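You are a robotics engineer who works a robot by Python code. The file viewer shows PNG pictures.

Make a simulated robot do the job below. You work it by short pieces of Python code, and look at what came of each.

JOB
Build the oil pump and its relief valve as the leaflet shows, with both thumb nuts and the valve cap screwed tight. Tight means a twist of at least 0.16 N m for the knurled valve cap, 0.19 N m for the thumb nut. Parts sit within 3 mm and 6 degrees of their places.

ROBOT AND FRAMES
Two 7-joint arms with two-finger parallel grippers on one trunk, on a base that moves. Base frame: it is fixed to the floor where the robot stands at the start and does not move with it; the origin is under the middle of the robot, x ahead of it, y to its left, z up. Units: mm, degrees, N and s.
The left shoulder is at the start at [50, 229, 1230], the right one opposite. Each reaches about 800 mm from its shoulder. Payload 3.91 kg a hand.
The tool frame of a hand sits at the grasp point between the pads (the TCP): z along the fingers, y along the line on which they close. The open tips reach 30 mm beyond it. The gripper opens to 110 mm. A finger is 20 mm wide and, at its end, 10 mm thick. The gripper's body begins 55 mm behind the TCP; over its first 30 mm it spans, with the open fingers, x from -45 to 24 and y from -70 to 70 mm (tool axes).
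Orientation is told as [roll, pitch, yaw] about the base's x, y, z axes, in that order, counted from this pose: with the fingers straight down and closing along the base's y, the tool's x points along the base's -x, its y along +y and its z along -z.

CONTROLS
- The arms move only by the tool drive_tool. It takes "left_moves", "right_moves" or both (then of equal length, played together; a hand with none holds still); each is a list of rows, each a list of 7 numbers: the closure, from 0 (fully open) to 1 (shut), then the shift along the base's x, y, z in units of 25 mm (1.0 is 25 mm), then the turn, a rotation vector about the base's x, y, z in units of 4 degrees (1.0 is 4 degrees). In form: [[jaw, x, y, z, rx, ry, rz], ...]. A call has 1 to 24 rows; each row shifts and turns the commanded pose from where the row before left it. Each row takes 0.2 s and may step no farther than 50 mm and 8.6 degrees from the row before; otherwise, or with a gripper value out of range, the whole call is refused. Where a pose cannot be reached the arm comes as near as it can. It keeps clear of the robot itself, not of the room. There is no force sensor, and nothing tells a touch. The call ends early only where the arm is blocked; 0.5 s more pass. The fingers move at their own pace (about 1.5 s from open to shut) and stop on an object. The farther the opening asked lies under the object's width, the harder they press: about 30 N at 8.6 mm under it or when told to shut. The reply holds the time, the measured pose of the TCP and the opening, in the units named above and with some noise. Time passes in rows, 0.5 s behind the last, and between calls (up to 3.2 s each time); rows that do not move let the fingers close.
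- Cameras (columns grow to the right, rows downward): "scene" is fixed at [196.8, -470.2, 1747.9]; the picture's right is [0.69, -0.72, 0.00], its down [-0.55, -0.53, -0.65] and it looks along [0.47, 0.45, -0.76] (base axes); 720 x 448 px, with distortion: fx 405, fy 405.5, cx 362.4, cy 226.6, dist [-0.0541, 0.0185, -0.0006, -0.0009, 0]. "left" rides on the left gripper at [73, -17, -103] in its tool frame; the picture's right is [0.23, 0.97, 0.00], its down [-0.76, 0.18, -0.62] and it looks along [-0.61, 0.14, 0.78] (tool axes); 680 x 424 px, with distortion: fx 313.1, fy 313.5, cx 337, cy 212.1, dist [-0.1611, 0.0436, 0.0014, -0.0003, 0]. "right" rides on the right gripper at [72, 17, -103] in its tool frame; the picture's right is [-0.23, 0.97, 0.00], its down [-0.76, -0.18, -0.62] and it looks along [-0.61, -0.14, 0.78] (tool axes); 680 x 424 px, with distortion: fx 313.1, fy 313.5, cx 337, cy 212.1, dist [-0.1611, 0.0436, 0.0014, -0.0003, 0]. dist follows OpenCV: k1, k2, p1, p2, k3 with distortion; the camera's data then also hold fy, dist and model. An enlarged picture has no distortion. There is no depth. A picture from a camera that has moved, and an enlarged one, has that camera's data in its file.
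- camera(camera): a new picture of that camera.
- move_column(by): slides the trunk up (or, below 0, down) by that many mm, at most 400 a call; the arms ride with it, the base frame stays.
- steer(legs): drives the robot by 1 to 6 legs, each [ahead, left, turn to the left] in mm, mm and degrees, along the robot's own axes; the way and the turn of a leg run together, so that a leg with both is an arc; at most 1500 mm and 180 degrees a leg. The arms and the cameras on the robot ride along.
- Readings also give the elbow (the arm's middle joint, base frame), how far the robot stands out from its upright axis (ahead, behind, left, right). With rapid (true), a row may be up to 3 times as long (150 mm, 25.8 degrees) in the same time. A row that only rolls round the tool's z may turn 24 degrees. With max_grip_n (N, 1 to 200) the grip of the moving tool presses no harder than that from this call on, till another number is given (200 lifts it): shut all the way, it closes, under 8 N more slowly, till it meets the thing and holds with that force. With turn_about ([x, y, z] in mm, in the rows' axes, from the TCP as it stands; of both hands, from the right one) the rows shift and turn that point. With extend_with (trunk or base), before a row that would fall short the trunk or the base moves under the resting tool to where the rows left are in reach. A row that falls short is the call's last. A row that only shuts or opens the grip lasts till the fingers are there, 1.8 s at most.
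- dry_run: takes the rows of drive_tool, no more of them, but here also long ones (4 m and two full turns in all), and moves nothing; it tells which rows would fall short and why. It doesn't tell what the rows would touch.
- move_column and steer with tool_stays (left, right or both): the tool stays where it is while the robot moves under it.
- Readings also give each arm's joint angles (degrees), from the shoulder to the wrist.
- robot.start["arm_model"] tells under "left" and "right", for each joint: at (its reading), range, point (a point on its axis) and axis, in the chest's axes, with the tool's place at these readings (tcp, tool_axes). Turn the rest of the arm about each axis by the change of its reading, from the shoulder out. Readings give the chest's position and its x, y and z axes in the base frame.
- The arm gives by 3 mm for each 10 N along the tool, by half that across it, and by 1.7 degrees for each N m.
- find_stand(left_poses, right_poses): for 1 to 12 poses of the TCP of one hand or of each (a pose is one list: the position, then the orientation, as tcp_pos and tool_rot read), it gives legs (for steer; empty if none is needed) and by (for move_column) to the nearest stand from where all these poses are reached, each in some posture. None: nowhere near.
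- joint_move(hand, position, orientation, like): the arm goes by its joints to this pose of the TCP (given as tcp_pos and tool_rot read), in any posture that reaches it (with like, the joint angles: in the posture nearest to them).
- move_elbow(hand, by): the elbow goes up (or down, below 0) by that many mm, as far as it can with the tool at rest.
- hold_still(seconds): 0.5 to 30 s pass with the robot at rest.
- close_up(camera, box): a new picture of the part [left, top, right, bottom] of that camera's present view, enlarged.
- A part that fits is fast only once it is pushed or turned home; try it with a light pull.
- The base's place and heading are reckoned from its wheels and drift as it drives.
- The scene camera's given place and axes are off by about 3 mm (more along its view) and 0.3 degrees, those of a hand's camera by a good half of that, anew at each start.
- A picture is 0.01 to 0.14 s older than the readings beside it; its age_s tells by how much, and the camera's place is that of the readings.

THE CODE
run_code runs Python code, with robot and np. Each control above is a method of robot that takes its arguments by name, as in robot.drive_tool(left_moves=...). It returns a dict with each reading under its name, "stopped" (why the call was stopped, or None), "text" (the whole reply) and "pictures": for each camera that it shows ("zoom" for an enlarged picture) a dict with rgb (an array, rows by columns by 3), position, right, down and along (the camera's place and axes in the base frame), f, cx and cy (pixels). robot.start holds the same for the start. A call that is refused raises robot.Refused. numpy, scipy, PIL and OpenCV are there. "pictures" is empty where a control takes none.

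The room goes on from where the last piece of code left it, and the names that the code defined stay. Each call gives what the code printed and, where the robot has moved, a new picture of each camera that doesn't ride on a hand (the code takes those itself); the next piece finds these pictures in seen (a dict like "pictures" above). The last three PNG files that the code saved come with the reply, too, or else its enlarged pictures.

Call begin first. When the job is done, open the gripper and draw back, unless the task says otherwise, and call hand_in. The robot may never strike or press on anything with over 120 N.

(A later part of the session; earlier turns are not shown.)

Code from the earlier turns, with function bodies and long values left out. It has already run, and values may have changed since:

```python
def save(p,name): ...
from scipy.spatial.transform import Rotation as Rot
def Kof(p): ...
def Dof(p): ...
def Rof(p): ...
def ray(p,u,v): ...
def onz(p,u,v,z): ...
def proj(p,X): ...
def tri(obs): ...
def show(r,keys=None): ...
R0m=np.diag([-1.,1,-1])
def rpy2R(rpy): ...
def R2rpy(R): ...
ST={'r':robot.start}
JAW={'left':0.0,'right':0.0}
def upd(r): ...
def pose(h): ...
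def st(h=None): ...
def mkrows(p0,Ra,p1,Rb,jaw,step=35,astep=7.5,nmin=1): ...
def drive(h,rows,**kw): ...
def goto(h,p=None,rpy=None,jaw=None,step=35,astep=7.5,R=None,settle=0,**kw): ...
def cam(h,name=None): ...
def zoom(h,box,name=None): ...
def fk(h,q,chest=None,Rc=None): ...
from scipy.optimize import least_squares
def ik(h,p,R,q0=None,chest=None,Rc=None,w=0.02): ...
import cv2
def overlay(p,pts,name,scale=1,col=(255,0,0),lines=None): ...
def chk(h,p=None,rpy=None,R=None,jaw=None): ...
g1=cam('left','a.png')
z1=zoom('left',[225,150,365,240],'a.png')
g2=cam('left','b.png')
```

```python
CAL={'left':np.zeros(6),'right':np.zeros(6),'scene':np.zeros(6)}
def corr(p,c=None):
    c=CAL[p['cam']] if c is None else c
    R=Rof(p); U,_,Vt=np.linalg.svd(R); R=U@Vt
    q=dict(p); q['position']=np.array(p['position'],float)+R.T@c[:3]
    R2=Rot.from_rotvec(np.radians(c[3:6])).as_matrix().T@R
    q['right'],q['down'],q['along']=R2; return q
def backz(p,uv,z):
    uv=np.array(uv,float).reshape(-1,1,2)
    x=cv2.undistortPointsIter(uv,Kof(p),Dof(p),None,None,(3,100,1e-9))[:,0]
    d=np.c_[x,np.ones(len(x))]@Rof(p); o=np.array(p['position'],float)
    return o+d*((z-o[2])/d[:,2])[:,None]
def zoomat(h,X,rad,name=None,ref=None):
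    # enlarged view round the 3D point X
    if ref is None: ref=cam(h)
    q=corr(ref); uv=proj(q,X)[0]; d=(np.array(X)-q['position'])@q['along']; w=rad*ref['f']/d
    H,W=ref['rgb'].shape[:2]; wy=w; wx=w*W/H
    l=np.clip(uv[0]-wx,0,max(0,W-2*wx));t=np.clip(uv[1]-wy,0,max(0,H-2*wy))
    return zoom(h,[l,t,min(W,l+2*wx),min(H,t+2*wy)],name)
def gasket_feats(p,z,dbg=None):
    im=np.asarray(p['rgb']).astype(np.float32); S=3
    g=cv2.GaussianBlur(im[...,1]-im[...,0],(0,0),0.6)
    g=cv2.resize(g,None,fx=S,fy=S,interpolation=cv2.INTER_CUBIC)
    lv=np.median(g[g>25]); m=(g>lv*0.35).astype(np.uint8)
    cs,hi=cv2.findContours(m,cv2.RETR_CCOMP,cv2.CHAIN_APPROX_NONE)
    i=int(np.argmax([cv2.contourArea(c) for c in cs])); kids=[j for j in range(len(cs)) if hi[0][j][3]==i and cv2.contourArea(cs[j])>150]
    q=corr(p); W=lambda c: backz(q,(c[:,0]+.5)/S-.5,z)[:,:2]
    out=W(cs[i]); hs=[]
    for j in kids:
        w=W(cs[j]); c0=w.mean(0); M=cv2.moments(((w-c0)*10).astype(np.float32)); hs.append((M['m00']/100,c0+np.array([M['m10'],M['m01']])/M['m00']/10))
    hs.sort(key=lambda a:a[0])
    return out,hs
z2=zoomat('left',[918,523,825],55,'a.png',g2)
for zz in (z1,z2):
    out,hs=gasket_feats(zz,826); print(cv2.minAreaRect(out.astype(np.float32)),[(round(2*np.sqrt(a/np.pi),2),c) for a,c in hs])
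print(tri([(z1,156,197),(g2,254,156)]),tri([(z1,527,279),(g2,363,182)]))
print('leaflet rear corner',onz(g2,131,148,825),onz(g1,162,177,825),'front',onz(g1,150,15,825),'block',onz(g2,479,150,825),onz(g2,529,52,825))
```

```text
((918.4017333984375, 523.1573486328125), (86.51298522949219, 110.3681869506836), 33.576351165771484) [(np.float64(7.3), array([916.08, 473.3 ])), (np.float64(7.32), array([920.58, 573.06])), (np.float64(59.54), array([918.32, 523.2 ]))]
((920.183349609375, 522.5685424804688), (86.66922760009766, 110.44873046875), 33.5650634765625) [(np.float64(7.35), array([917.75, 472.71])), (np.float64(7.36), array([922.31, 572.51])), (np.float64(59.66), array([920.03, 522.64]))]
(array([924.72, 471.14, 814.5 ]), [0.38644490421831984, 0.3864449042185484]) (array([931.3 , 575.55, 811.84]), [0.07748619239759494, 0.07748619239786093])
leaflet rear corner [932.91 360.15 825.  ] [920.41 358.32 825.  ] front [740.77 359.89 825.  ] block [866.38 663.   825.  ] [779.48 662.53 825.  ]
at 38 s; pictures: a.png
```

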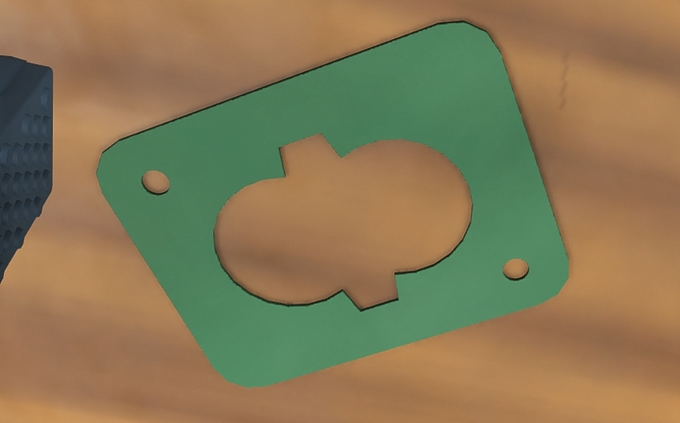

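```python
G=np.array([920,523,825.])
def viewpose(X,yaw,h,back,tilt=(0,0)):
    R=Rot.from_euler('z',yaw,degrees=True).as_matrix()@Rot.from_euler('xy',tilt,degrees=True).as_matrix()@R0m
    return np.array(X)+R@np.array([back,0,-h]),R
GV=[z1,z2]
for yaw,h,back,tilt in [(0,85,22,(0,0)),(35,100,35,(0,-15)),(70,90,25,(0,0)),(125,130,45,(0,0)),(125,85,20,(0,0))]:
    P,R=viewpose(G,yaw,h,back,tilt)
    r=goto('left',P,R=R,settle=2); st('left')
    if 'out of reach' in r['text']: print(r['text']); break
    GV.append(zoomat('left',G,62))
    out,hs=gasket_feats(GV[-1],826); print(cv2.minAreaRect(out.astype(np.float32)),[(round(2*np.sqrt(a/np.pi),2),c) for a,c in hs])
save(GV[-1],'a.png'); p=cam('left','b.png')
```

```text
left [898.6 523.1 909.7] [ 0.   0.  -0.2] gap 109.8 q [  78.6   67.9  -79.2   63.7  -93.9   88.3 -153.5] elb [ 623.3  639.3 1113.2]
((919.28271484375, 522.0411987304688), (85.15426635742188, 108.58206176757812), 33.58667755126953) [(np.float64(7.33), array([916.94, 472.98])), (np.float64(7.35), array([921.34, 571.13])), (np.float64(58.81), array([919.18, 522.1 ]))]
left [870.9 489.2 913.3] [  0.  -15.   35.2] gap 109.8 q [  76.8   72.5  -79.8   87.1 -108.7   85.1  -98.3] elb [ 606.4  658.7 1111.8]
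((917.7334594726562, 520.9935302734375), (86.11437225341797, 109.14926147460938), 33.49060821533203) [(np.float64(7.29), array([915.24, 471.57])), (np.float64(7.33), array([919.98, 570.33])), (np.float64(59.11), array([917.64, 520.98]))]
left [912.  500.7 915.6] [ 0.   0.2 69.9] gap 109.8 q [ 77.6  62.8 -74.9  59.  -96.7  90.5 -83.6] elb [ 635.4  615.5 1105. ]
((920.2835693359375, 522.2459106445312), (85.90487670898438, 108.93985748291016), 33.524436950683594) [(np.float64(7.35), array([922.56, 571.6 ])), (np.float64(7.41), array([917.77, 472.78])), (np.float64(59.18), array([920.19, 522.18]))]
left [944.7 484.8 954.9] [ -0.3  -0.3 124.8] gap 109.8 q [  84.2   53.1  -73.4   43.  -101.6   95.7  -35. ] elb [ 657.8  568.  1115.3]
((920.4765014648438, 522.0528564453125), (85.71036529541016, 109.43553161621094), 33.5761833190918) [(np.float64(7.39), array([918.28, 472.4 ])), (np.float64(7.45), array([922.7 , 571.66])), (np.float64(59.28), array([920.49, 522.  ]))]
left [932.  508.5 907.8] [  0.   -0.2 125.5] gap 109.8 q [ 77.3  58.3 -72.9  49.  -99.1  90.6 -33.8] elb [ 646.6  597.3 1098.2]
((919.6345825195312, 522.3621826171875), (85.67569732666016, 109.20613098144531), 33.399314880371094) [(np.float64(7.36), array([917.26, 472.83])), (np.float64(7.4), array([922.04, 571.83])), (np.float64(59.19), array([919.65, 522.3 ]))]
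at 46 s; pictures: scene, a.png, b.png
```

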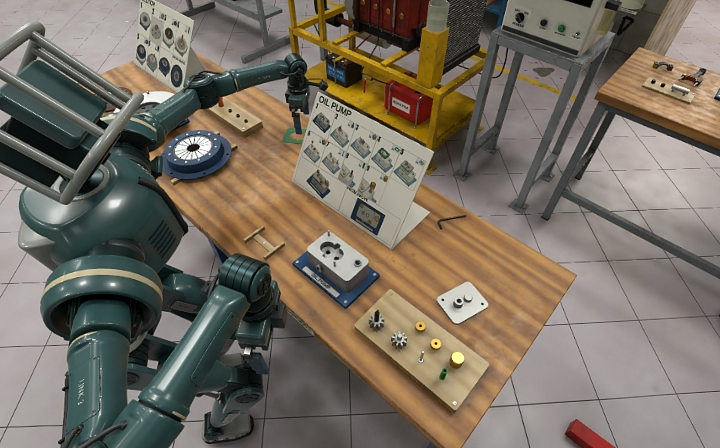

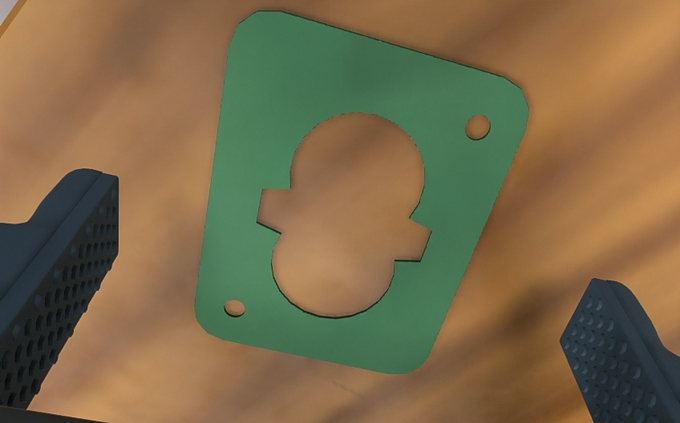

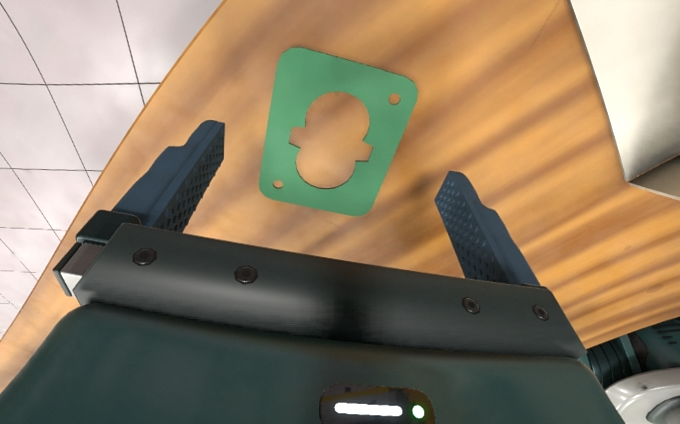

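```python
def gasket_pts(p,z):
    out,hs=gasket_feats(p,z); c=hs[-1][1]; hh=sorted([hs[0][1],hs[1][1]],key=lambda a:a[1])
    a=np.radians(33.55); ex=np.array([np.cos(a),np.sin(a)]); ey=np.array([-ex[1],ex[0]])
    l=np.c_[(out-c)@ex,(out-c)@ey]; ln={}
    for s in (-1,1):
        m=(l[:,0]*s>35)&(abs(l[:,1])<40); ln['x',s]=np.polyfit(l[m,1],l[m,0],1)
        m=(l[:,1]*s>45)&(abs(l[:,0])<28); ln['y',s]=np.polyfit(l[m,0],l[m,1],1)
    cs=[]
    for sx in (-1,1):
        for sy in (-1,1):
            a1,b1=ln['x',sx];a2,b2=ln['y',sy]; x=(a1*b2+b1)/(1-a1*a2);y=a2*x+b2; cs.append(c+x*ex+y*ey)
    P=np.array(hh+[c]+cs); return np.c_[P,np.full(len(P),z)]
obs=[(p,proj(corr(p),gasket_pts(p,826))) for p in GV]
def resid(x,c):
    P=np.c_[x[:14].reshape(7,2),np.full(7,x[14])]; r=[]
    for p,uv in obs:
        q=corr(p,c); d=(P-q['position'])@q['along']; r.append(((proj(q,P)-uv)*d[:,None]/p['f']).ravel())
    return np.concatenate(r)
x0=np.r_[gasket_pts(GV[-1],826)[:,:2].ravel(),826,np.zeros(6)]
s=least_squares(lambda x:np.r_[resid(x[:15],x[15:])/0.25,x[15:18]/1.8,x[18:]/0.18],x0)
print(s.x[:14].reshape(7,2),s.x[14],s.x[15:]); print(resid(s.x[:15],s.x[15:]).reshape(len(obs),-1))
print(np.sqrt(np.diag(np.linalg.inv(s.jac.T@s.jac)))[14:])
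```

```text
[[917.25 471.52]
 [922.65 573.19]
 [919.96 522.35]
 [913.75 451.41]
 [852.54 545.22]
 [987.46 499.5 ]
 [926.15 593.29]] 817.9941454014985 [-0.02 -3.58  0.19 -0.02 -0.03  0.37]
[[-0.16  0.18 -0.06  0.2  -0.11  0.21 -0.09  0.15 -0.08  0.21 -0.09  0.2  -0.09  0.14]
 [ 0.24 -0.61 -0.04 -0.69  0.09 -0.64  0.35 -0.59 -0.   -0.41  0.27 -0.92 -0.09 -0.8 ]
 [-0.1   0.48  0.24  0.68  0.09  0.56 -0.17  0.43  0.24  0.33  0.02  0.66  0.33  0.68]
 [-0.23  0.07 -0.26 -0.14 -0.24 -0.05 -0.25  0.16 -0.46 -0.05 -0.22 -0.04 -0.21 -0.21]
 [ 0.21 -0.04  0.3  -0.06  0.27 -0.04  0.18 -0.1   0.35  0.    0.3  -0.17  0.3  -0.13]
 [ 0.31  0.47  0.14  0.33  0.23  0.39  0.4   0.47  0.22  0.54  0.18  0.21 -0.01  0.26]
 [-0.4  -0.35 -0.23 -0.3  -0.31 -0.34 -0.43 -0.39 -0.23 -0.37 -0.41 -0.31 -0.28 -0.33]]
[0.46 0.22 0.43 0.68 0.05 0.04 0.1 ]
at 46 s; pictures: none, as the robot has not moved
```

```python
CAL['left']=s.x[15:].copy(); GP=np.c_[s.x[:14].reshape(7,2)]
print('size',np.linalg.norm(GP[3]-GP[4]),np.linalg.norm(GP[3]-GP[5]),np.linalg.norm(GP[0]-GP[1]),np.degrees(np.arctan2(*(GP[4]-GP[3]+GP[6]-GP[5])[::-1])))
def err(h,p,R):
    p0,Ra=pose(h); return np.array(p,float)-p0,Rot.from_matrix(R@Ra.T).as_rotvec(degrees=True)
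def fine(h,p,R,tol=0.3,atol=0.2,n=5,gain=0.8,verbose=False,**kw):
    for i in range(n):
        e,a=err(h,p,R)
        if verbose: print('   e',e,a)
        if np.abs(e).max()<=tol and np.abs(a).max()<=atol: return True
        if np.abs(e).max()>8 or np.abs(a).max()>4: print('fine: large error',e,a); return False
        drive(h,[[float(JAW[h])]+list(map(float,gain*e/25))+list(map(float,gain*a/4))],**kw)
    e,a=err(h,p,R)
    if verbose: print('   e',e,a)
    return False
Rg=rpy2R([0,0,123.15])
goto('left',[920,522.35,866],R=Rg,step=15,settle=1); fine('left',[920,522.35,866],Rg,verbose=True); st('left')
p=cam('left'); 
def tool2w(h,pts,tp=None):
    p0,R=pose(h) if tp is None else tp; return np.atleast_2d(pts)@R.T+p0
tips=[tool2w('left',[[-10,sy*55,-10],[-10,sy*55,30],[10,sy*55,30],[10,sy*55,-10]]) for sy in (-1,1)]
overlay(corr(p),np.c_[GP,np.full(7,818)],'a.png',2,lines=tips)
```

```text
size 112.01094793978986 88.01512476493613 101.80970444190721 123.14971224119915
   e [-0.2   1.05 -2.2 ] [0.11 0.19 0.15]
   e [-0.6  -0.55  0.5 ] [0.11 0.19 0.15]
   e [-0.5  -0.45  0.6 ] [0.11 0.19 0.15]
   e [ 1.7   1.35 -0.5 ] [ 0.11 -0.53 -0.15]
   e [-0.1   0.25 -0.5 ] [-0.11 -0.19 -0.25]
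   e [-0.1  -0.25 -0.7 ] [0.17 0.11 0.25]
left [920.1 522.6 866.7] [  0.    0.2 122.9] gap 109.8 q [ 71.1  61.4 -72.9  52.5 -97.2  84.8 -35.9] elb [ 635.   612.7 1086.2]
at 49 s; pictures: scene, a.png
```

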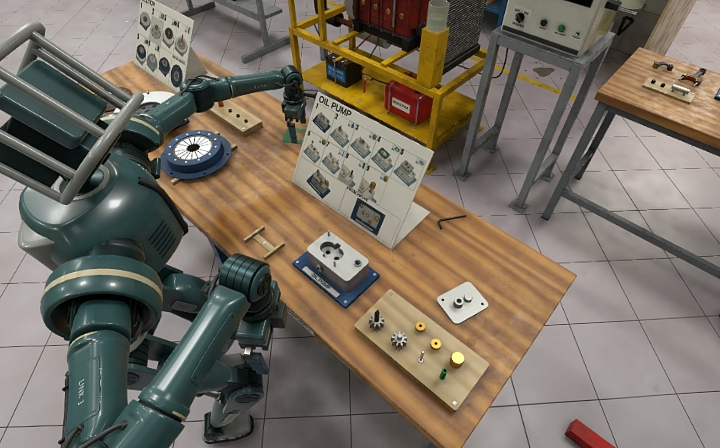

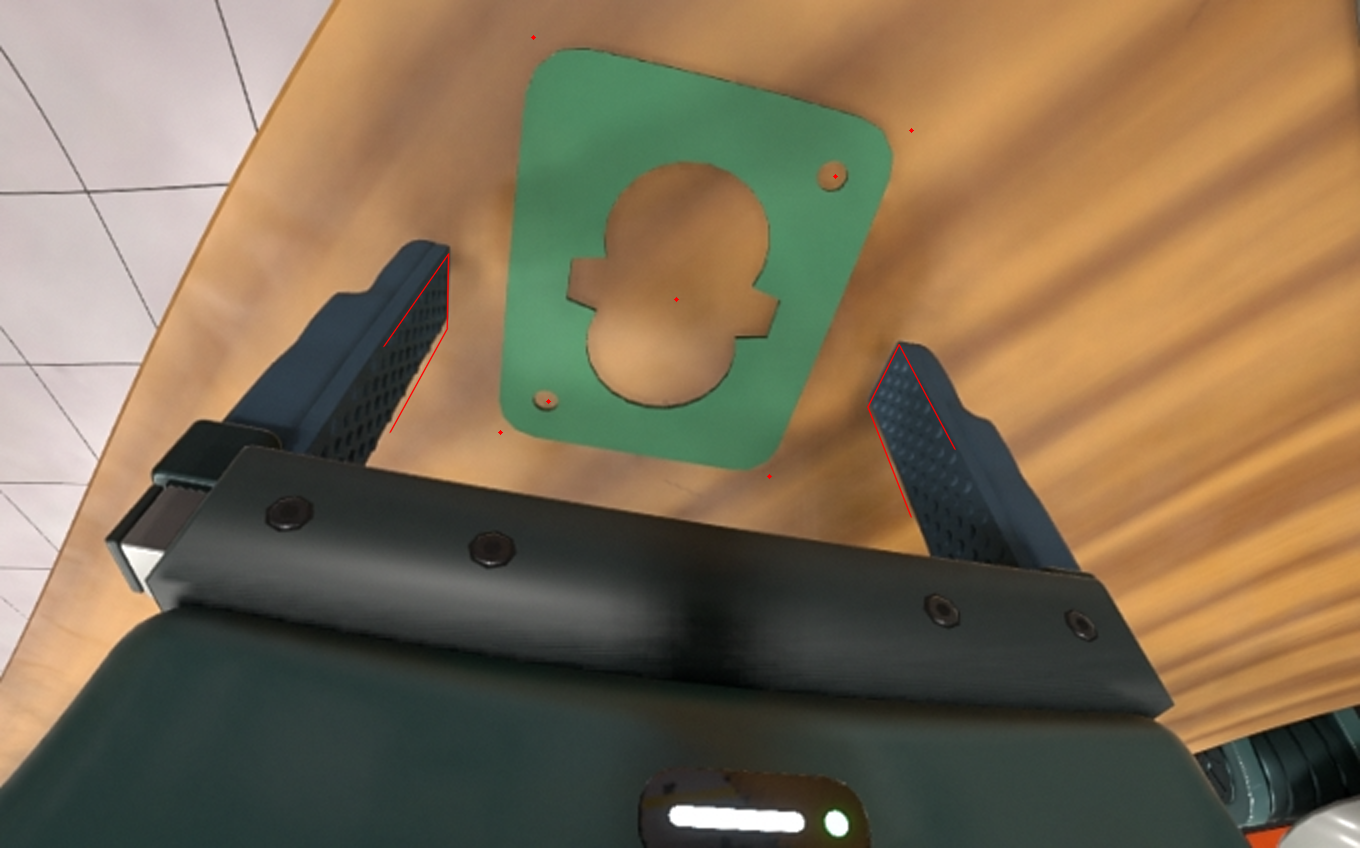

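```python
def step(h,d,a=(0,0,0),jaw=None,n=1,**kw):
    j=JAW[h] if jaw is None else jaw
    return drive(h,[[float(j)]+list(map(float,np.array(d,float)/25/n))+list(map(float,np.array(a,float)/4/n))]*n,**kw)
step('left',[0,0,-10],n=3,jaw=0.08); st('left')
for i in range(8):
    z0=pose('left')[0][2]; step('left',[0,0,-1.5]); print(pose('left')[0],ST['r']['left_tool_rot'],ST['r']['left_finger_gap'],'dz',round(pose('left')[0][2]-z0,1))
    if z0-pose('left')[0][2]<0.4 and i>0: break
p=cam('left'); overlay(corr(p),np.c_[GP,np.full(7,818)],'a.png',2)
```

```text
left [920.5 522.9 856.7] [  0.    0.2 122.8] gap 101.0 q [ 70.   60.9 -73.   51.7 -97.   83.5 -36.3] elb [ 634.4  614.2 1082.6]
[920.5 522.7 855.4] [0.0, 0.2, 122.9] 101.0 dz -1.3
[920.9 522.3 855.4] [0.0, 0.2, 122.9] 101.0 dz 0.0
at 51 s; pictures: scene, a.png
```

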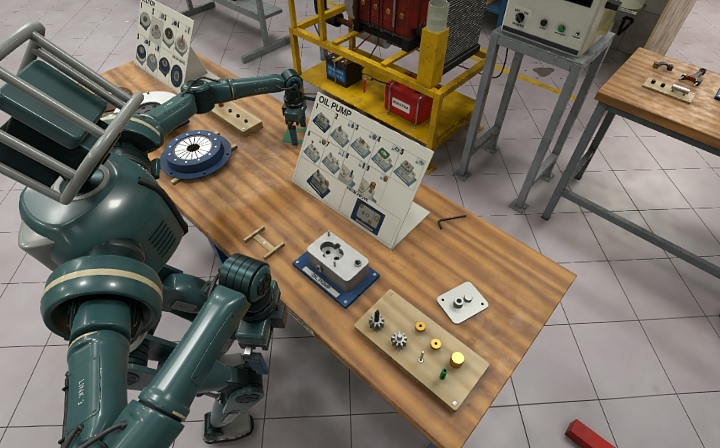

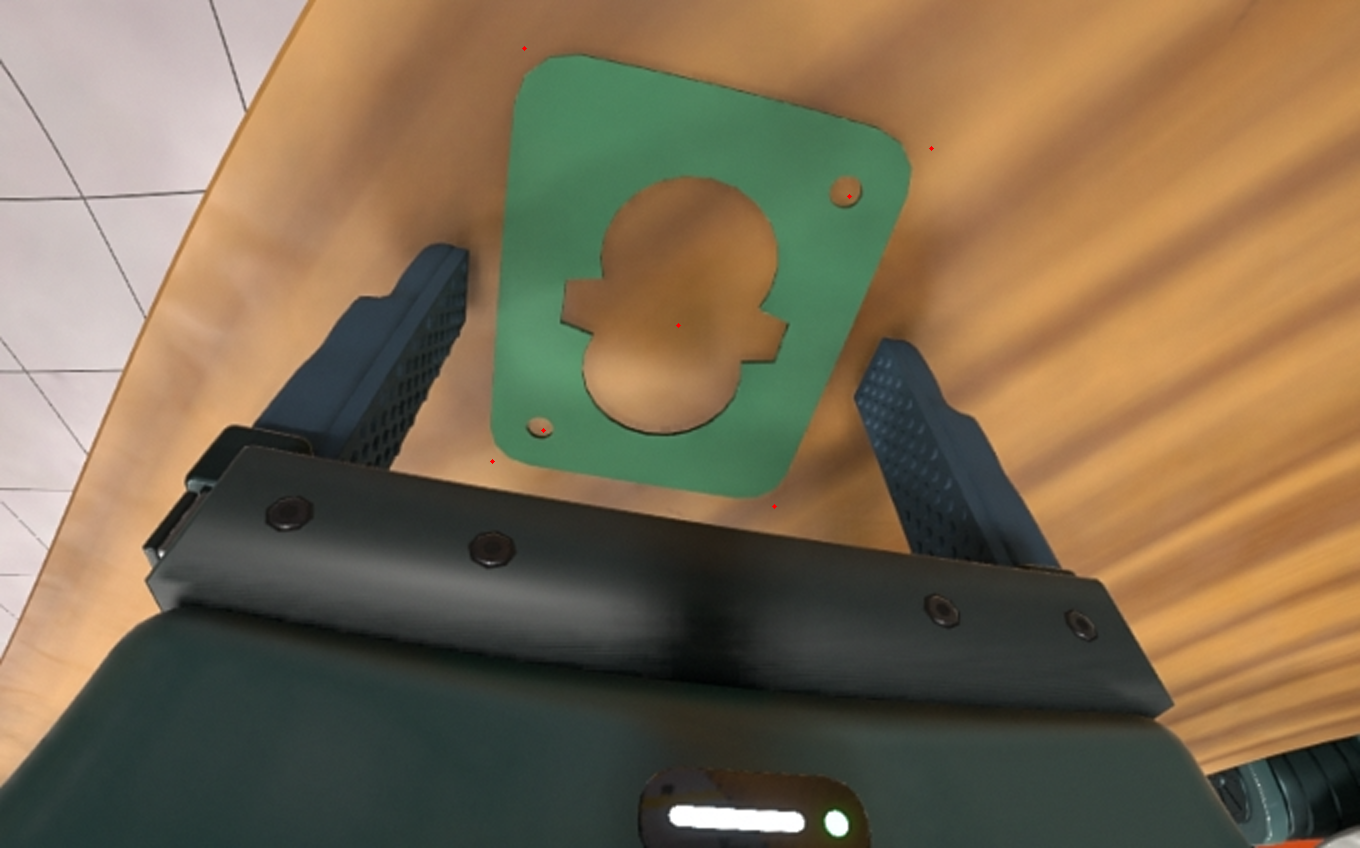

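```python
lag=0
for i in range(8):
    z0=pose('left')[0][2]; step('left',[0,0,-1.5]); dz=pose('left')[0][2]-z0; lag+=1.5+dz
    print(pose('left')[0],ST['r']['left_tool_rot'],ST['r']['left_finger_gap'],'dz',round(dz,1),'lag',round(lag,1))
    if lag>2.2: break
p=cam('left'); overlay(corr(p),np.c_[GP,np.full(7,818)],'a.png',2)
```

```text
[920.4 523.4 851.2] [0.0, 0.2, 122.9] 101.0 dz -4.2 lag -2.7
[921.5 522.6 849.9] [0.0, 0.2, 122.9] 101.0 dz -1.3 lag -2.5
[921.5 522.7 849.4] [0.0, 0.2, 122.9] 101.0 dz -0.5 lag -1.5
[921.5 522.7 849.4] [0.0, 0.2, 122.9] 101.0 dz 0.0 lag 0.0
[921.5 522.7 849.4] [0.0, 0.2, 122.9] 101.0 dz 0.0 lag 1.5
[921.5 522.7 849.4] [0.0, 0.2, 122.9] 101.0 dz 0.0 lag 3.0
at 54 s; pictures: scene, a.png
```

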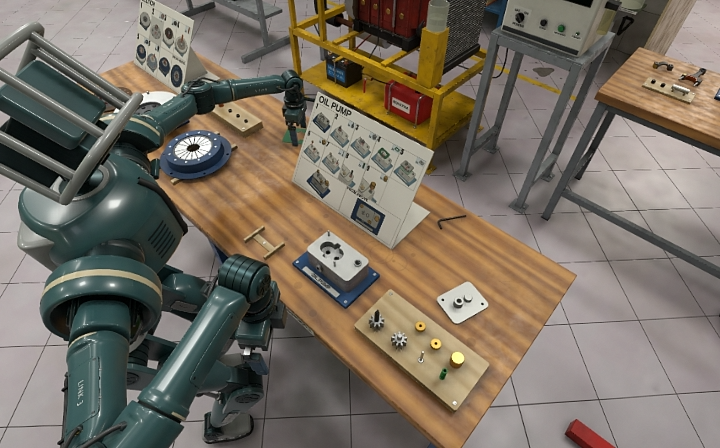

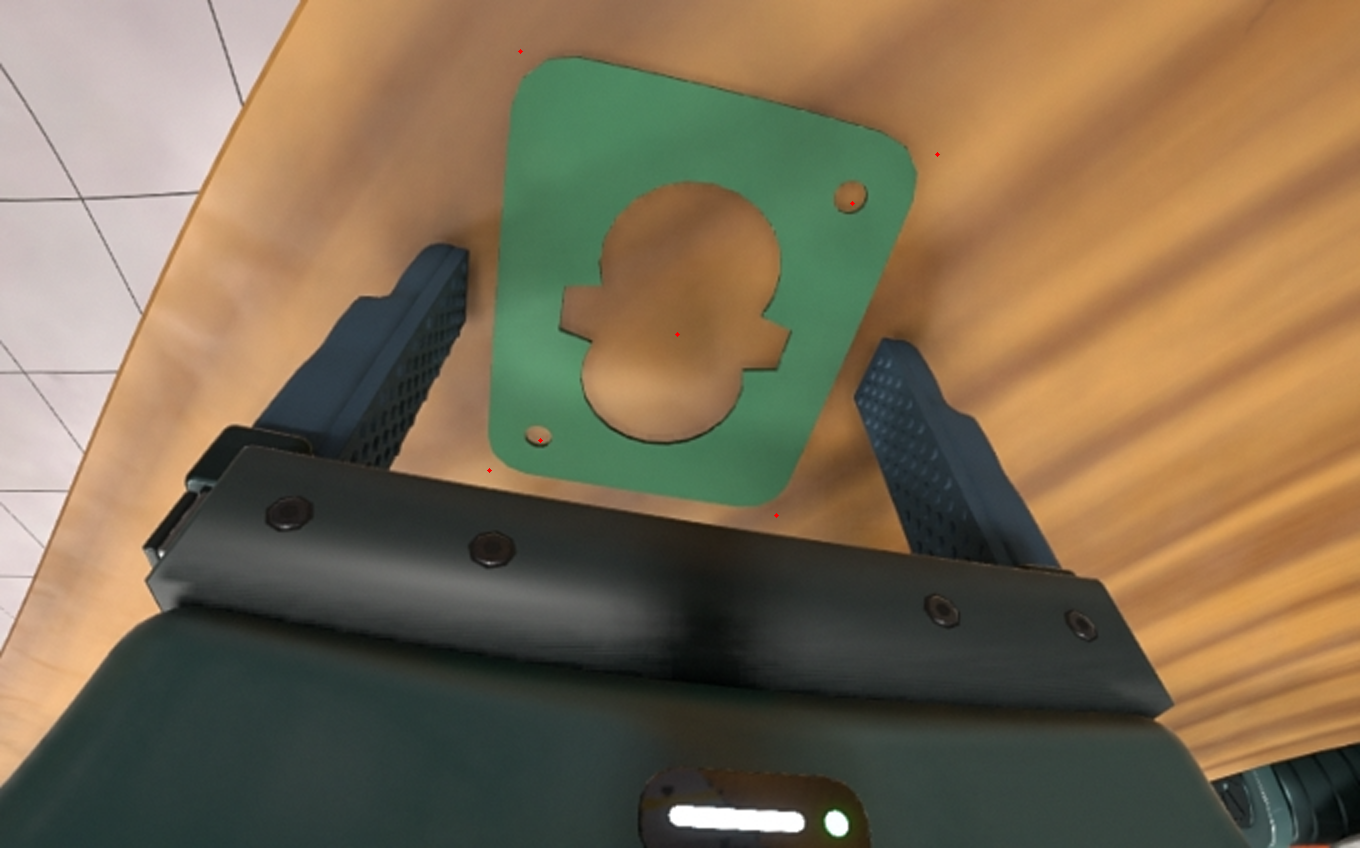

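```python
step('left',[0,0,3]); st('left')
r=step('left',[0,0,0],jaw=1.0,max_grip_n=15); st('left')
r=step('left',[0,0,0],n=3); st('left'); print(r['text'])
p=cam('left'); overlay(corr(p),np.c_[GP,np.full(7,818)],'a.png',2)
```

```text
left [921.6 522.6 849.4] [  0.    0.1 122.9] gap 101.0 q [ 69.4  60.4 -73.   50.8 -97.   82.8 -36.6] elb [ 632.1  607.2 1076.2]
left [920.7 522.  850.5] [  0.    0.1 122.9] gap 87.4 q [ 69.4  60.4 -73.   51.  -97.   82.8 -36.4] elb [ 632.1  607.2 1076.2]
left [920.7 522.  850.5] [  0.    0.1 122.9] gap 87.4 q [ 69.4  60.4 -73.   51.  -97.   82.8 -36.4] elb [ 632.1  607.2 1076.2]
time: 56.4
left_tcp_pos: [920.7, 522.0, 850.5]
left_tool_rot: [0.0, 0.1, 122.9]
left_finger_gap: 87.4
left_joint angles: [69.4, 60.4, -73.0, 51.0, -97.0, 82.8, -36.4]
left_elbow: [632.1, 607.2, 1076.2]
right_tcp_pos: [303.8, -114.9, 1043.8]
right_tool_rot: [-0.2, 0.3, -51.5]
right_finger_gap: 110.2
right_joint angles: [-28.5, 104.8, 46.4, 132.2, -68.7, 93.9, -107.7]
right_elbow: [20.8, -205.8, 1209.1]
left joints allow a turn about the tool's z of: [130.0, -210.0]
trunk travel left (down, up): [-354.0, 149.0]
robot x, y, heading: [202.6, 299.2, -31.3]
stands out: [597.0, 295.0, 623.0, 594.0]
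chest position: [202.1, 299.3, 1133.5]
chest axes: [[0.8556, -0.5176, 0.0005], [0.5176, 0.8556, 0.0006], [-0.0008, -0.0002, 1.0]]
at 56 s; pictures: scene, a.png
```

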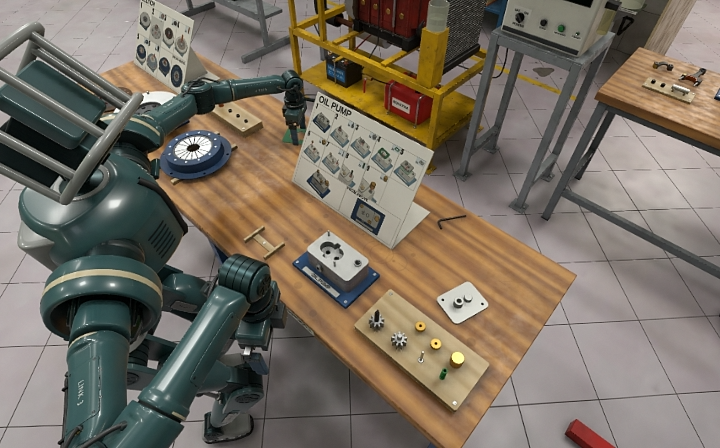

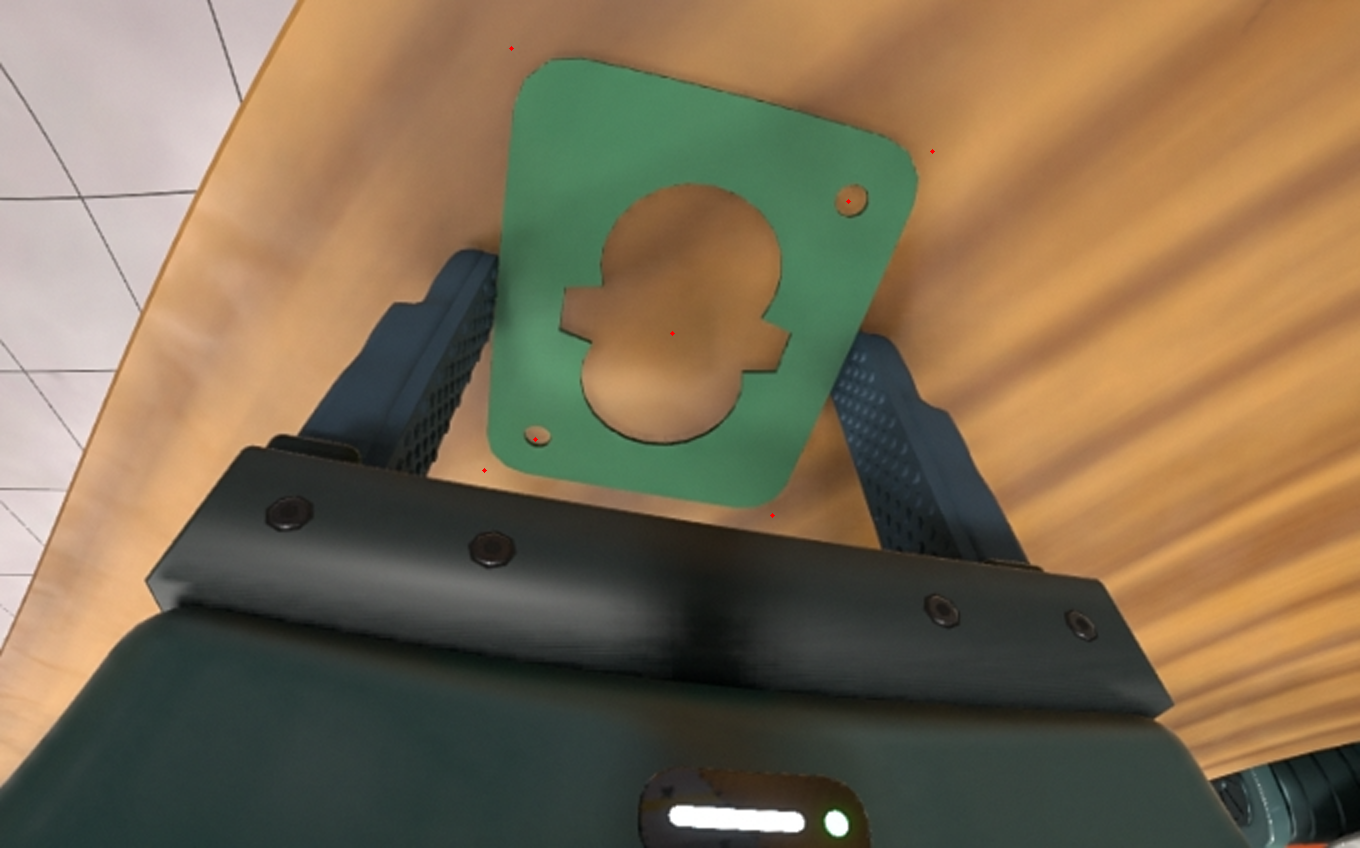

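```python
gA=zoom('left',[220,10,490,270])
step('left',[0,0,15],n=5); st('left')
gB=zoom('left',[220,10,490,270],'b.png'); save(gA,'a.png')
```

```text
left [921.6 524.1 863.3] [  0.    0.2 122.9] gap 87.3 q [ 70.7  61.3 -72.8  52.2 -97.3  84.3 -36. ] elb [ 632.9  614.2 1085.1]
at 58 s; pictures: scene, b.png, a.png
```

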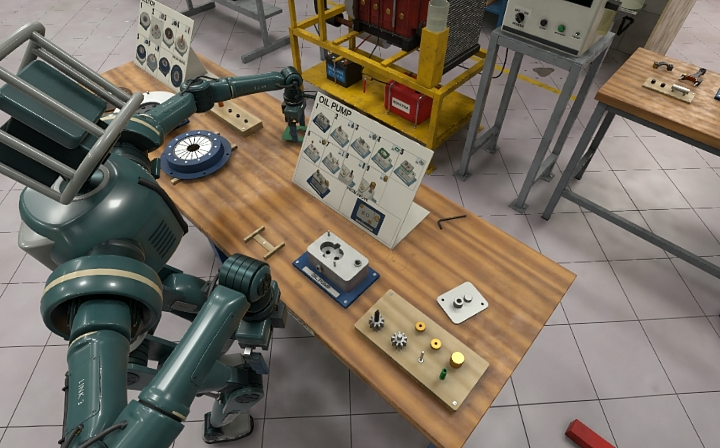

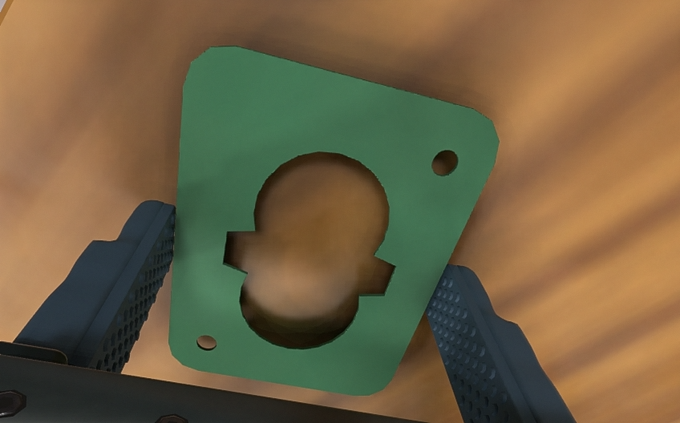

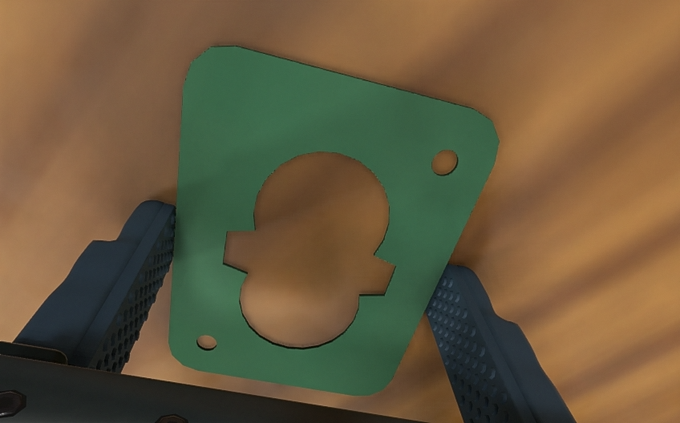

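```python
goto('left',[915,524,945],step=12); 
chk('left',[640,490,950]);
goto('left',[640,490,950],step=18); st('left')
chk('left',[525,200,930],[0,0,90])
gC=zoom('left',[220,10,490,270],'a.png')
```

```text
every row is in reach
left [638.7 491.6 948.3] [ -0.1   0.2 122.9] gap 87.3 q [ 72.8 101.4 -71.7 133.8 -86.6  88.6   6.9] elb [ 489.5  753.2 1145.9]
every row is in reach
at 63 s; pictures: scene, a.png
```

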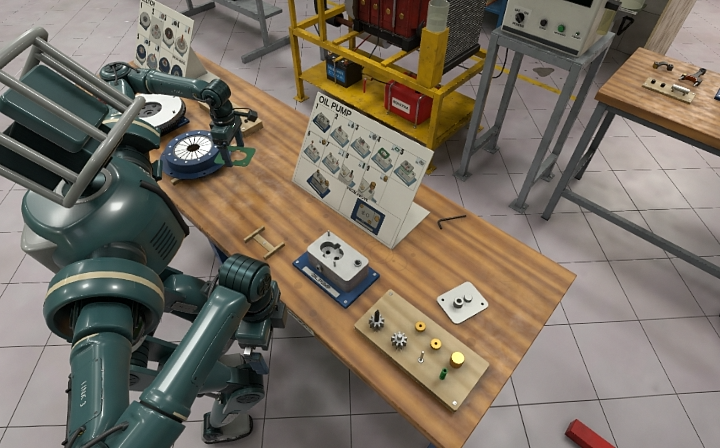

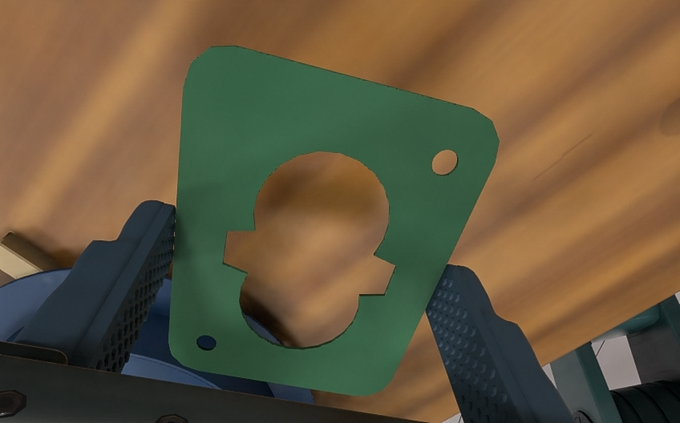

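```python
goto('left',[600,380,945],[0,0,100],step=18);goto('left',[610,215,930],[0,0,90],step=18,settle=1); st('left')
h1=cam('left','a.png')
hs=zoom('scene',[235,215,305,270],'b.png')
```

```text
left [609.7 213.9 930.4] [-0.5 -0.2 89.8] gap 87.3 q [ 77.7  40.8 -77.3 116.5 -96.6  98.5  15.2] elb [ 667.5  503.5 1081.9]
at 68 s; pictures: scene, a.png, b.png
```

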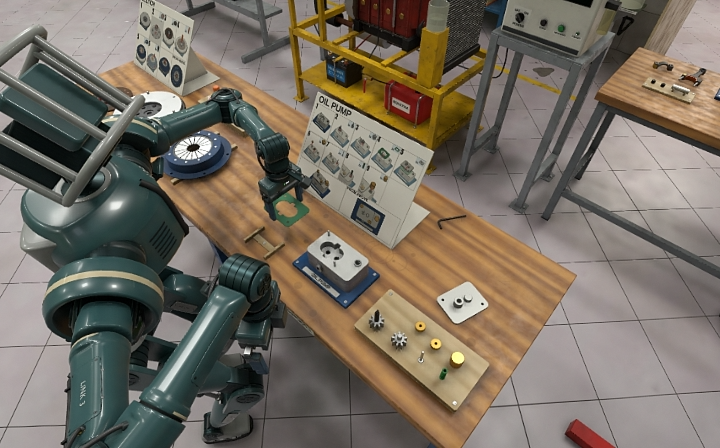

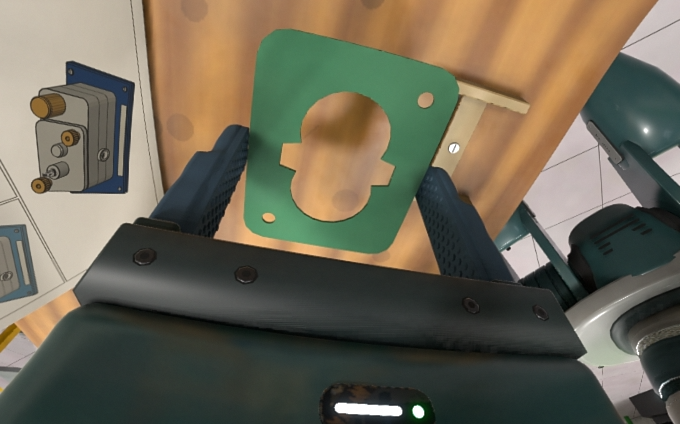

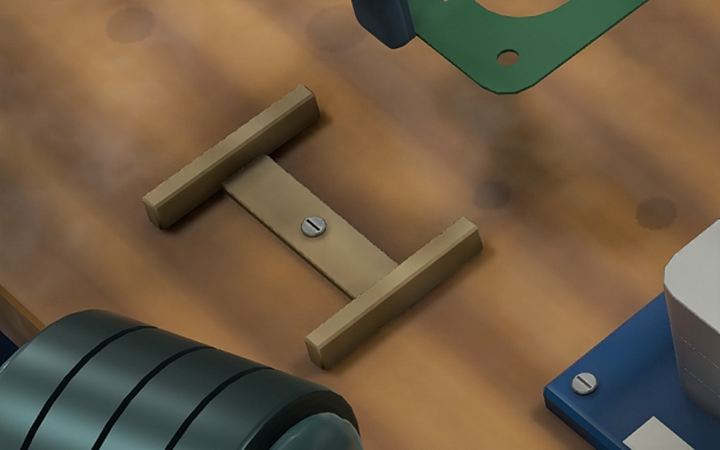

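```python
print('screw scene',onz(hs,314,226,823),' hand',onz(corr(h1),454,148,823))
for z in (828,832,836):
    print(z,[onz(hs,u,v,z)[:2] for u,v in ((147,197),(306,88),(311,338),(469,220))])
print('bottom',onz(hs,162,229,820),onz(hs,326,368,820),onz(hs,482,246,820))
print('hand rail end',onz(corr(h1),527,108,832))
```

```text
screw scene [521.04 233.35 823.  ]  hand [516.93 223.11 823.  ]
828 [array([486.27, 283.  ]), array([556.54, 283.07]), array([488.61, 191.09]), array([558.81, 192.08])]
832 [array([485.01, 279.72]), array([554.98, 279.79]), array([487.34, 188.21]), array([557.23, 189.2 ])]
836 [array([483.76, 276.45]), array([553.41, 276.52]), array([486.07, 185.34]), array([555.66, 186.32])]
bottom [483.88 273.66 820.  ] [486.9  182.87 820.  ] [557.71 185.37 820.  ]
hand rail end [483.44 177.28 832.  ]
at 68 s; pictures: none, as the robot has not moved
```

```python
Rr=rpy2R([0,0,90.5])
goto('left',[517,223,900],R=Rr,step=15); goto('left',[517,223,870],R=Rr,step=8,settle=1); fine('left',[517,223,870],Rr,tol=0.8,atol=0.4,n=2); st('left')
p=zoom('left',[220,10,490,270],'a.png'); q=zoom('scene',[235,205,305,270],'b.png')
```

```text
left [517.6 222.3 870.5] [-0.2  0.  90.5] gap 87.3 q [  70.9   36.4  -85.4  129.  -106.4   94.4   33. ] elb [ 662.2  482.6 1043. ]
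at 71 s; pictures: scene, a.png, b.png
```

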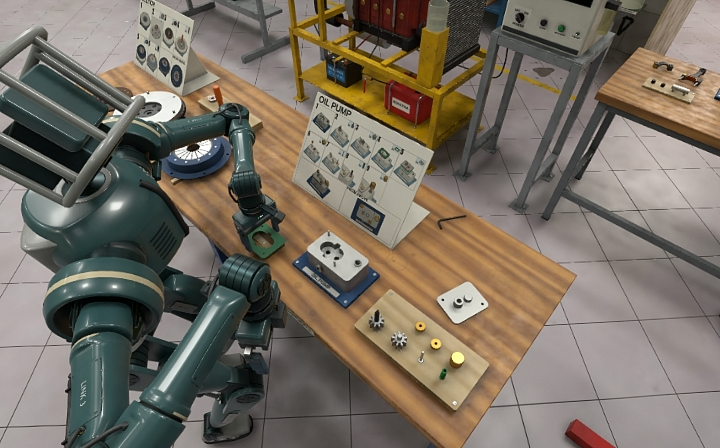

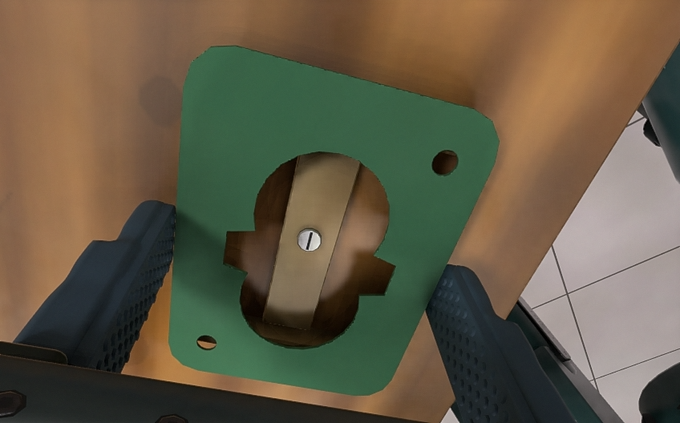

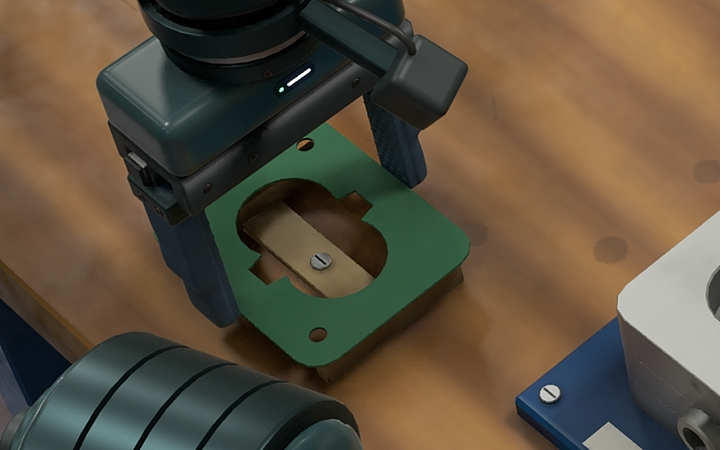

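```python
step('left',[0,0,-5],n=2); st('left')
for i in range(3):
    step('left',[0,0,-1.5]); print(pose('left')[0])
p=zoom('left',[220,10,490,270],'a.png')
step('left',[0,0,0],jaw=0.0); step('left',[0,0,0]); st('left')
p=zoom('left',[220,10,490,270],'b.png')
goto('left',pose('left')[0]+[0,0,60],step=12); 
q=zoom('scene',[235,205,305,270],'c.png')
```

```text
left [517.1 222.  863.6] [-0.1  0.  90.4] gap 87.3 q [  70.3   36.4  -85.9  128.7 -107.3   93.9   32.8] elb [ 659.5  488.1 1040.7]
[517.2 222.  863.2]
[519.  222.5 863.6]
[519.  222.5 863.3]
left [518.3 222.6 858.7] [-0.2  0.1 90.4] gap 110.0 q [  69.8   36.4  -86.3  128.5 -108.1   93.4   32.6] elb [ 660.   488.2 1037. ]
at 76 s; pictures: scene, a.png, b.png, c.png
```

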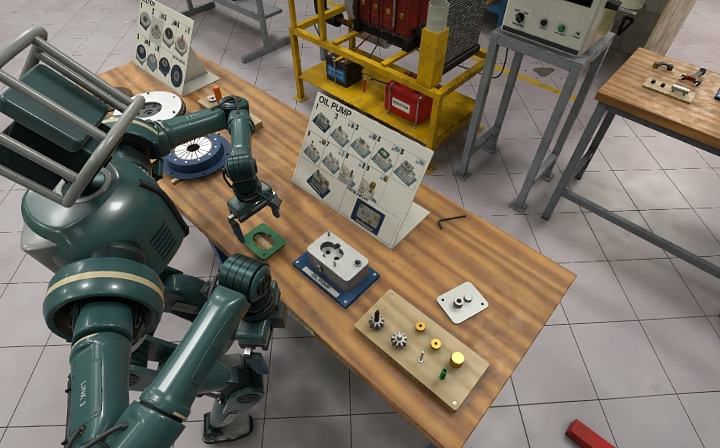

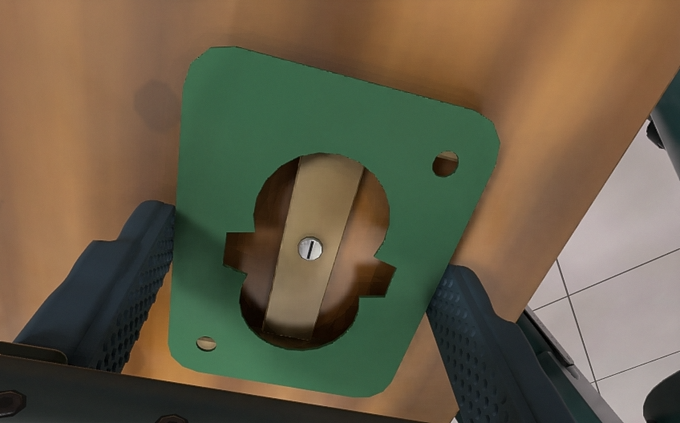

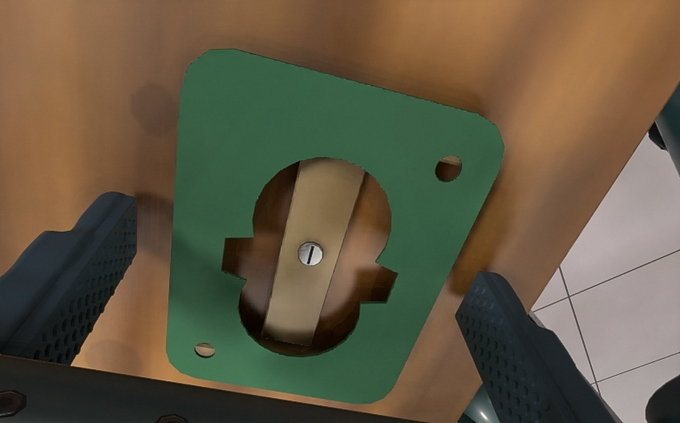

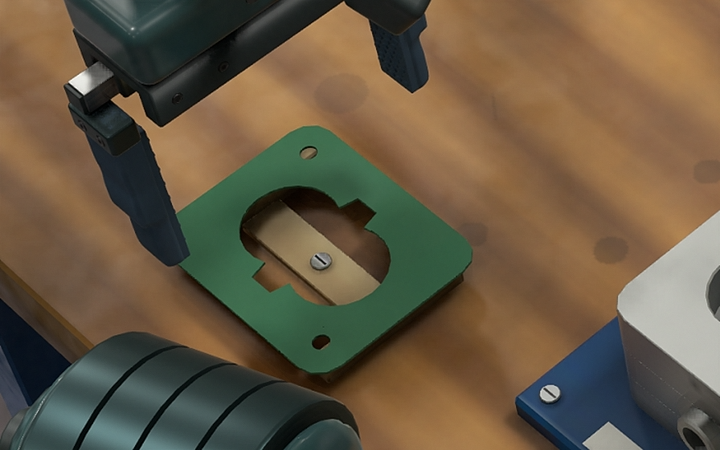

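```python
goto('left',[520,240,1050],[0,0,60]); st('left')
r=upd(robot.steer(legs=[[0,0,31.2],[5,-299,0]])); print(r['text'])
```

```text
left [ 520.8  239.  1049.4] [ 0.2 -0.1 60.2] gap 110.0 q [ 99.5  38.5 -75.1 128.4 -70.7 101.4   4.1] elb [ 668.5  493.7 1175.8]
time: 81.8
left_tcp_pos: [514.5, 121.3, 1049.8]
left_tool_rot: [0.2, -0.1, 92.9]
left_finger_gap: 110.0
left_joint angles: [99.4, 38.5, -75.1, 128.5, -70.8, 101.4, 4.3]
left_elbow: [502.5, 413.5, 1175.0]
right_tcp_pos: [526.7, -294.3, 1045.6]
right_tool_rot: [-0.2, 0.4, -18.9]
right_finger_gap: 110.2
right_joint angles: [-27.7, 105.1, 46.7, 131.8, -67.7, 94.5, -107.8]
right_elbow: [337.0, -524.9, 1205.9]
trunk travel left (down, up): [-348.0, 155.0]
robot x, y, heading: [213.2, -1.3, 1.5]
stands out: [374.0, 295.0, 472.0, 592.0]
chest position: [213.5, -1.0, 1127.9]
chest axes: [[0.9996, 0.0265, 0.0], [-0.0265, 0.9996, -0.0004], [0.0, 0.0004, 1.0]]
at 82 s; pictures: scene
```

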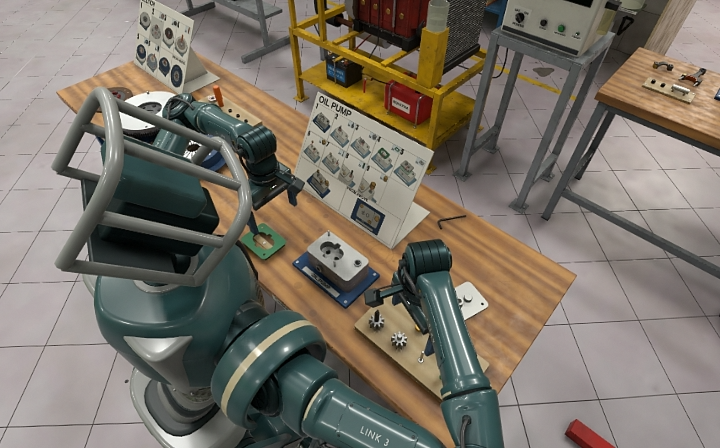

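```python
goto('left',[520,300,1080],[0,0,90]); 
goto('right',[540,-300,1120],[0,0,-20]); st()
seed=[90,60,-75,115,-85,100,-130]
for P in ([540,-300,1120],[600,30,900],[600,30,1000],[545,-185,870],[555,-375,870],[751,-297,850]):
    q,e,mg=ik('right',np.array(P),rpy2R([0,0,0]),seed,w=0.005);print('  ',P,q,round(e,1),mg.min().round(1),fk('right',q)[2][3])
q,e,mg=ik('right',np.array([540,-300,1120]),rpy2R([0,0,-20]),seed,w=0.005)
try:
    r=upd(robot.joint_move(hand='right',position=[540,-300,1120],orientation=[0,0,-20],like=[float(x) for x in q])); print(r['text'])
except robot.Refused as ex: print('refused',ex)
```

```text
left [ 519.3  300.2 1080.3] [ 0.2  0.  90. ] gap 110.0 q [ 96.3  72.6 -65.4 127.4 -68.6 112.7 -31.9] elb [ 360.8  523.7 1149. ]
right [ 541.2 -300.  1119.5] [  0.1   0.  -19.7] gap 110.2 q [ -21.8  111.2   50.6  121.6  -58.6  101.1 -110.9] elb [ 337.4 -509.3 1240.6]
   [540, -300, 1120] [ 113.18   72.51  -77.34  121.45  -64.02  115.   -122.88] 0.0 0.0 [ 379.38 -515.52 1175.24]
   [600, 30, 900] [ 80.04  12.73 -86.13 100.65 -99.27  93.39 -91.17] 0.0 21.6 [ 574.26 -269.25 1075.43]
   [600, 30, 1000] [ 92.53  12.18 -81.36  99.86 -85.97  98.6  -90.31] 0.0 16.4 [ 578.57 -266.35 1143.71]
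   [545, -185, 870] [  72.55   56.73  -85.88  131.78 -104.12   88.53 -103.59] 0.0 12.2 [ 455.81 -471.89 1072.51]
   [555, -375, 870] [  75.39   88.02  -88.86  122.88  -97.84   79.01 -142.87] 0.0 21.1 [ 308.7  -536.73 1119.82]
   [751, -297, 850] [  76.27   48.65  -84.69   80.02  -98.08   83.48 -147.08] 0.0 24.9 [ 490.35 -442.28 1076.78]
time: 89.7
left_tcp_pos: [519.3, 300.1, 1080.3]
left_tool_rot: [0.2, 0.0, 90.0]
left_finger_gap: 110.0
left_joint angles: [92.5, 73.0, -63.2, 128.3, -70.2, 112.1, -32.0]
left_elbow: [356.6, 522.0, 1149.0]
right_tcp_pos: [539.3, -301.1, 1120.3]
right_tool_rot: [0.3, 0.0, -20.1]
right_finger_gap: 110.2
right_joint angles: [107.5, 73.3, -72.8, 122.7, -65.6, 114.7, -102.7]
right_elbow: [378.1, -518.0, 1172.8]
trunk travel left (down, up): [-348.0, 155.0]
robot x, y, heading: [213.2, -1.6, 1.5]
stands out: [384.0, 295.0, 587.0, 586.0]
chest position: [214.4, -1.5, 1136.4]
chest axes: [[0.9996, 0.0265, 0.0001], [-0.0265, 0.9996, -0.0001], [-0.0001, 0.0001, 1.0]]
at 90 s; pictures: scene
```

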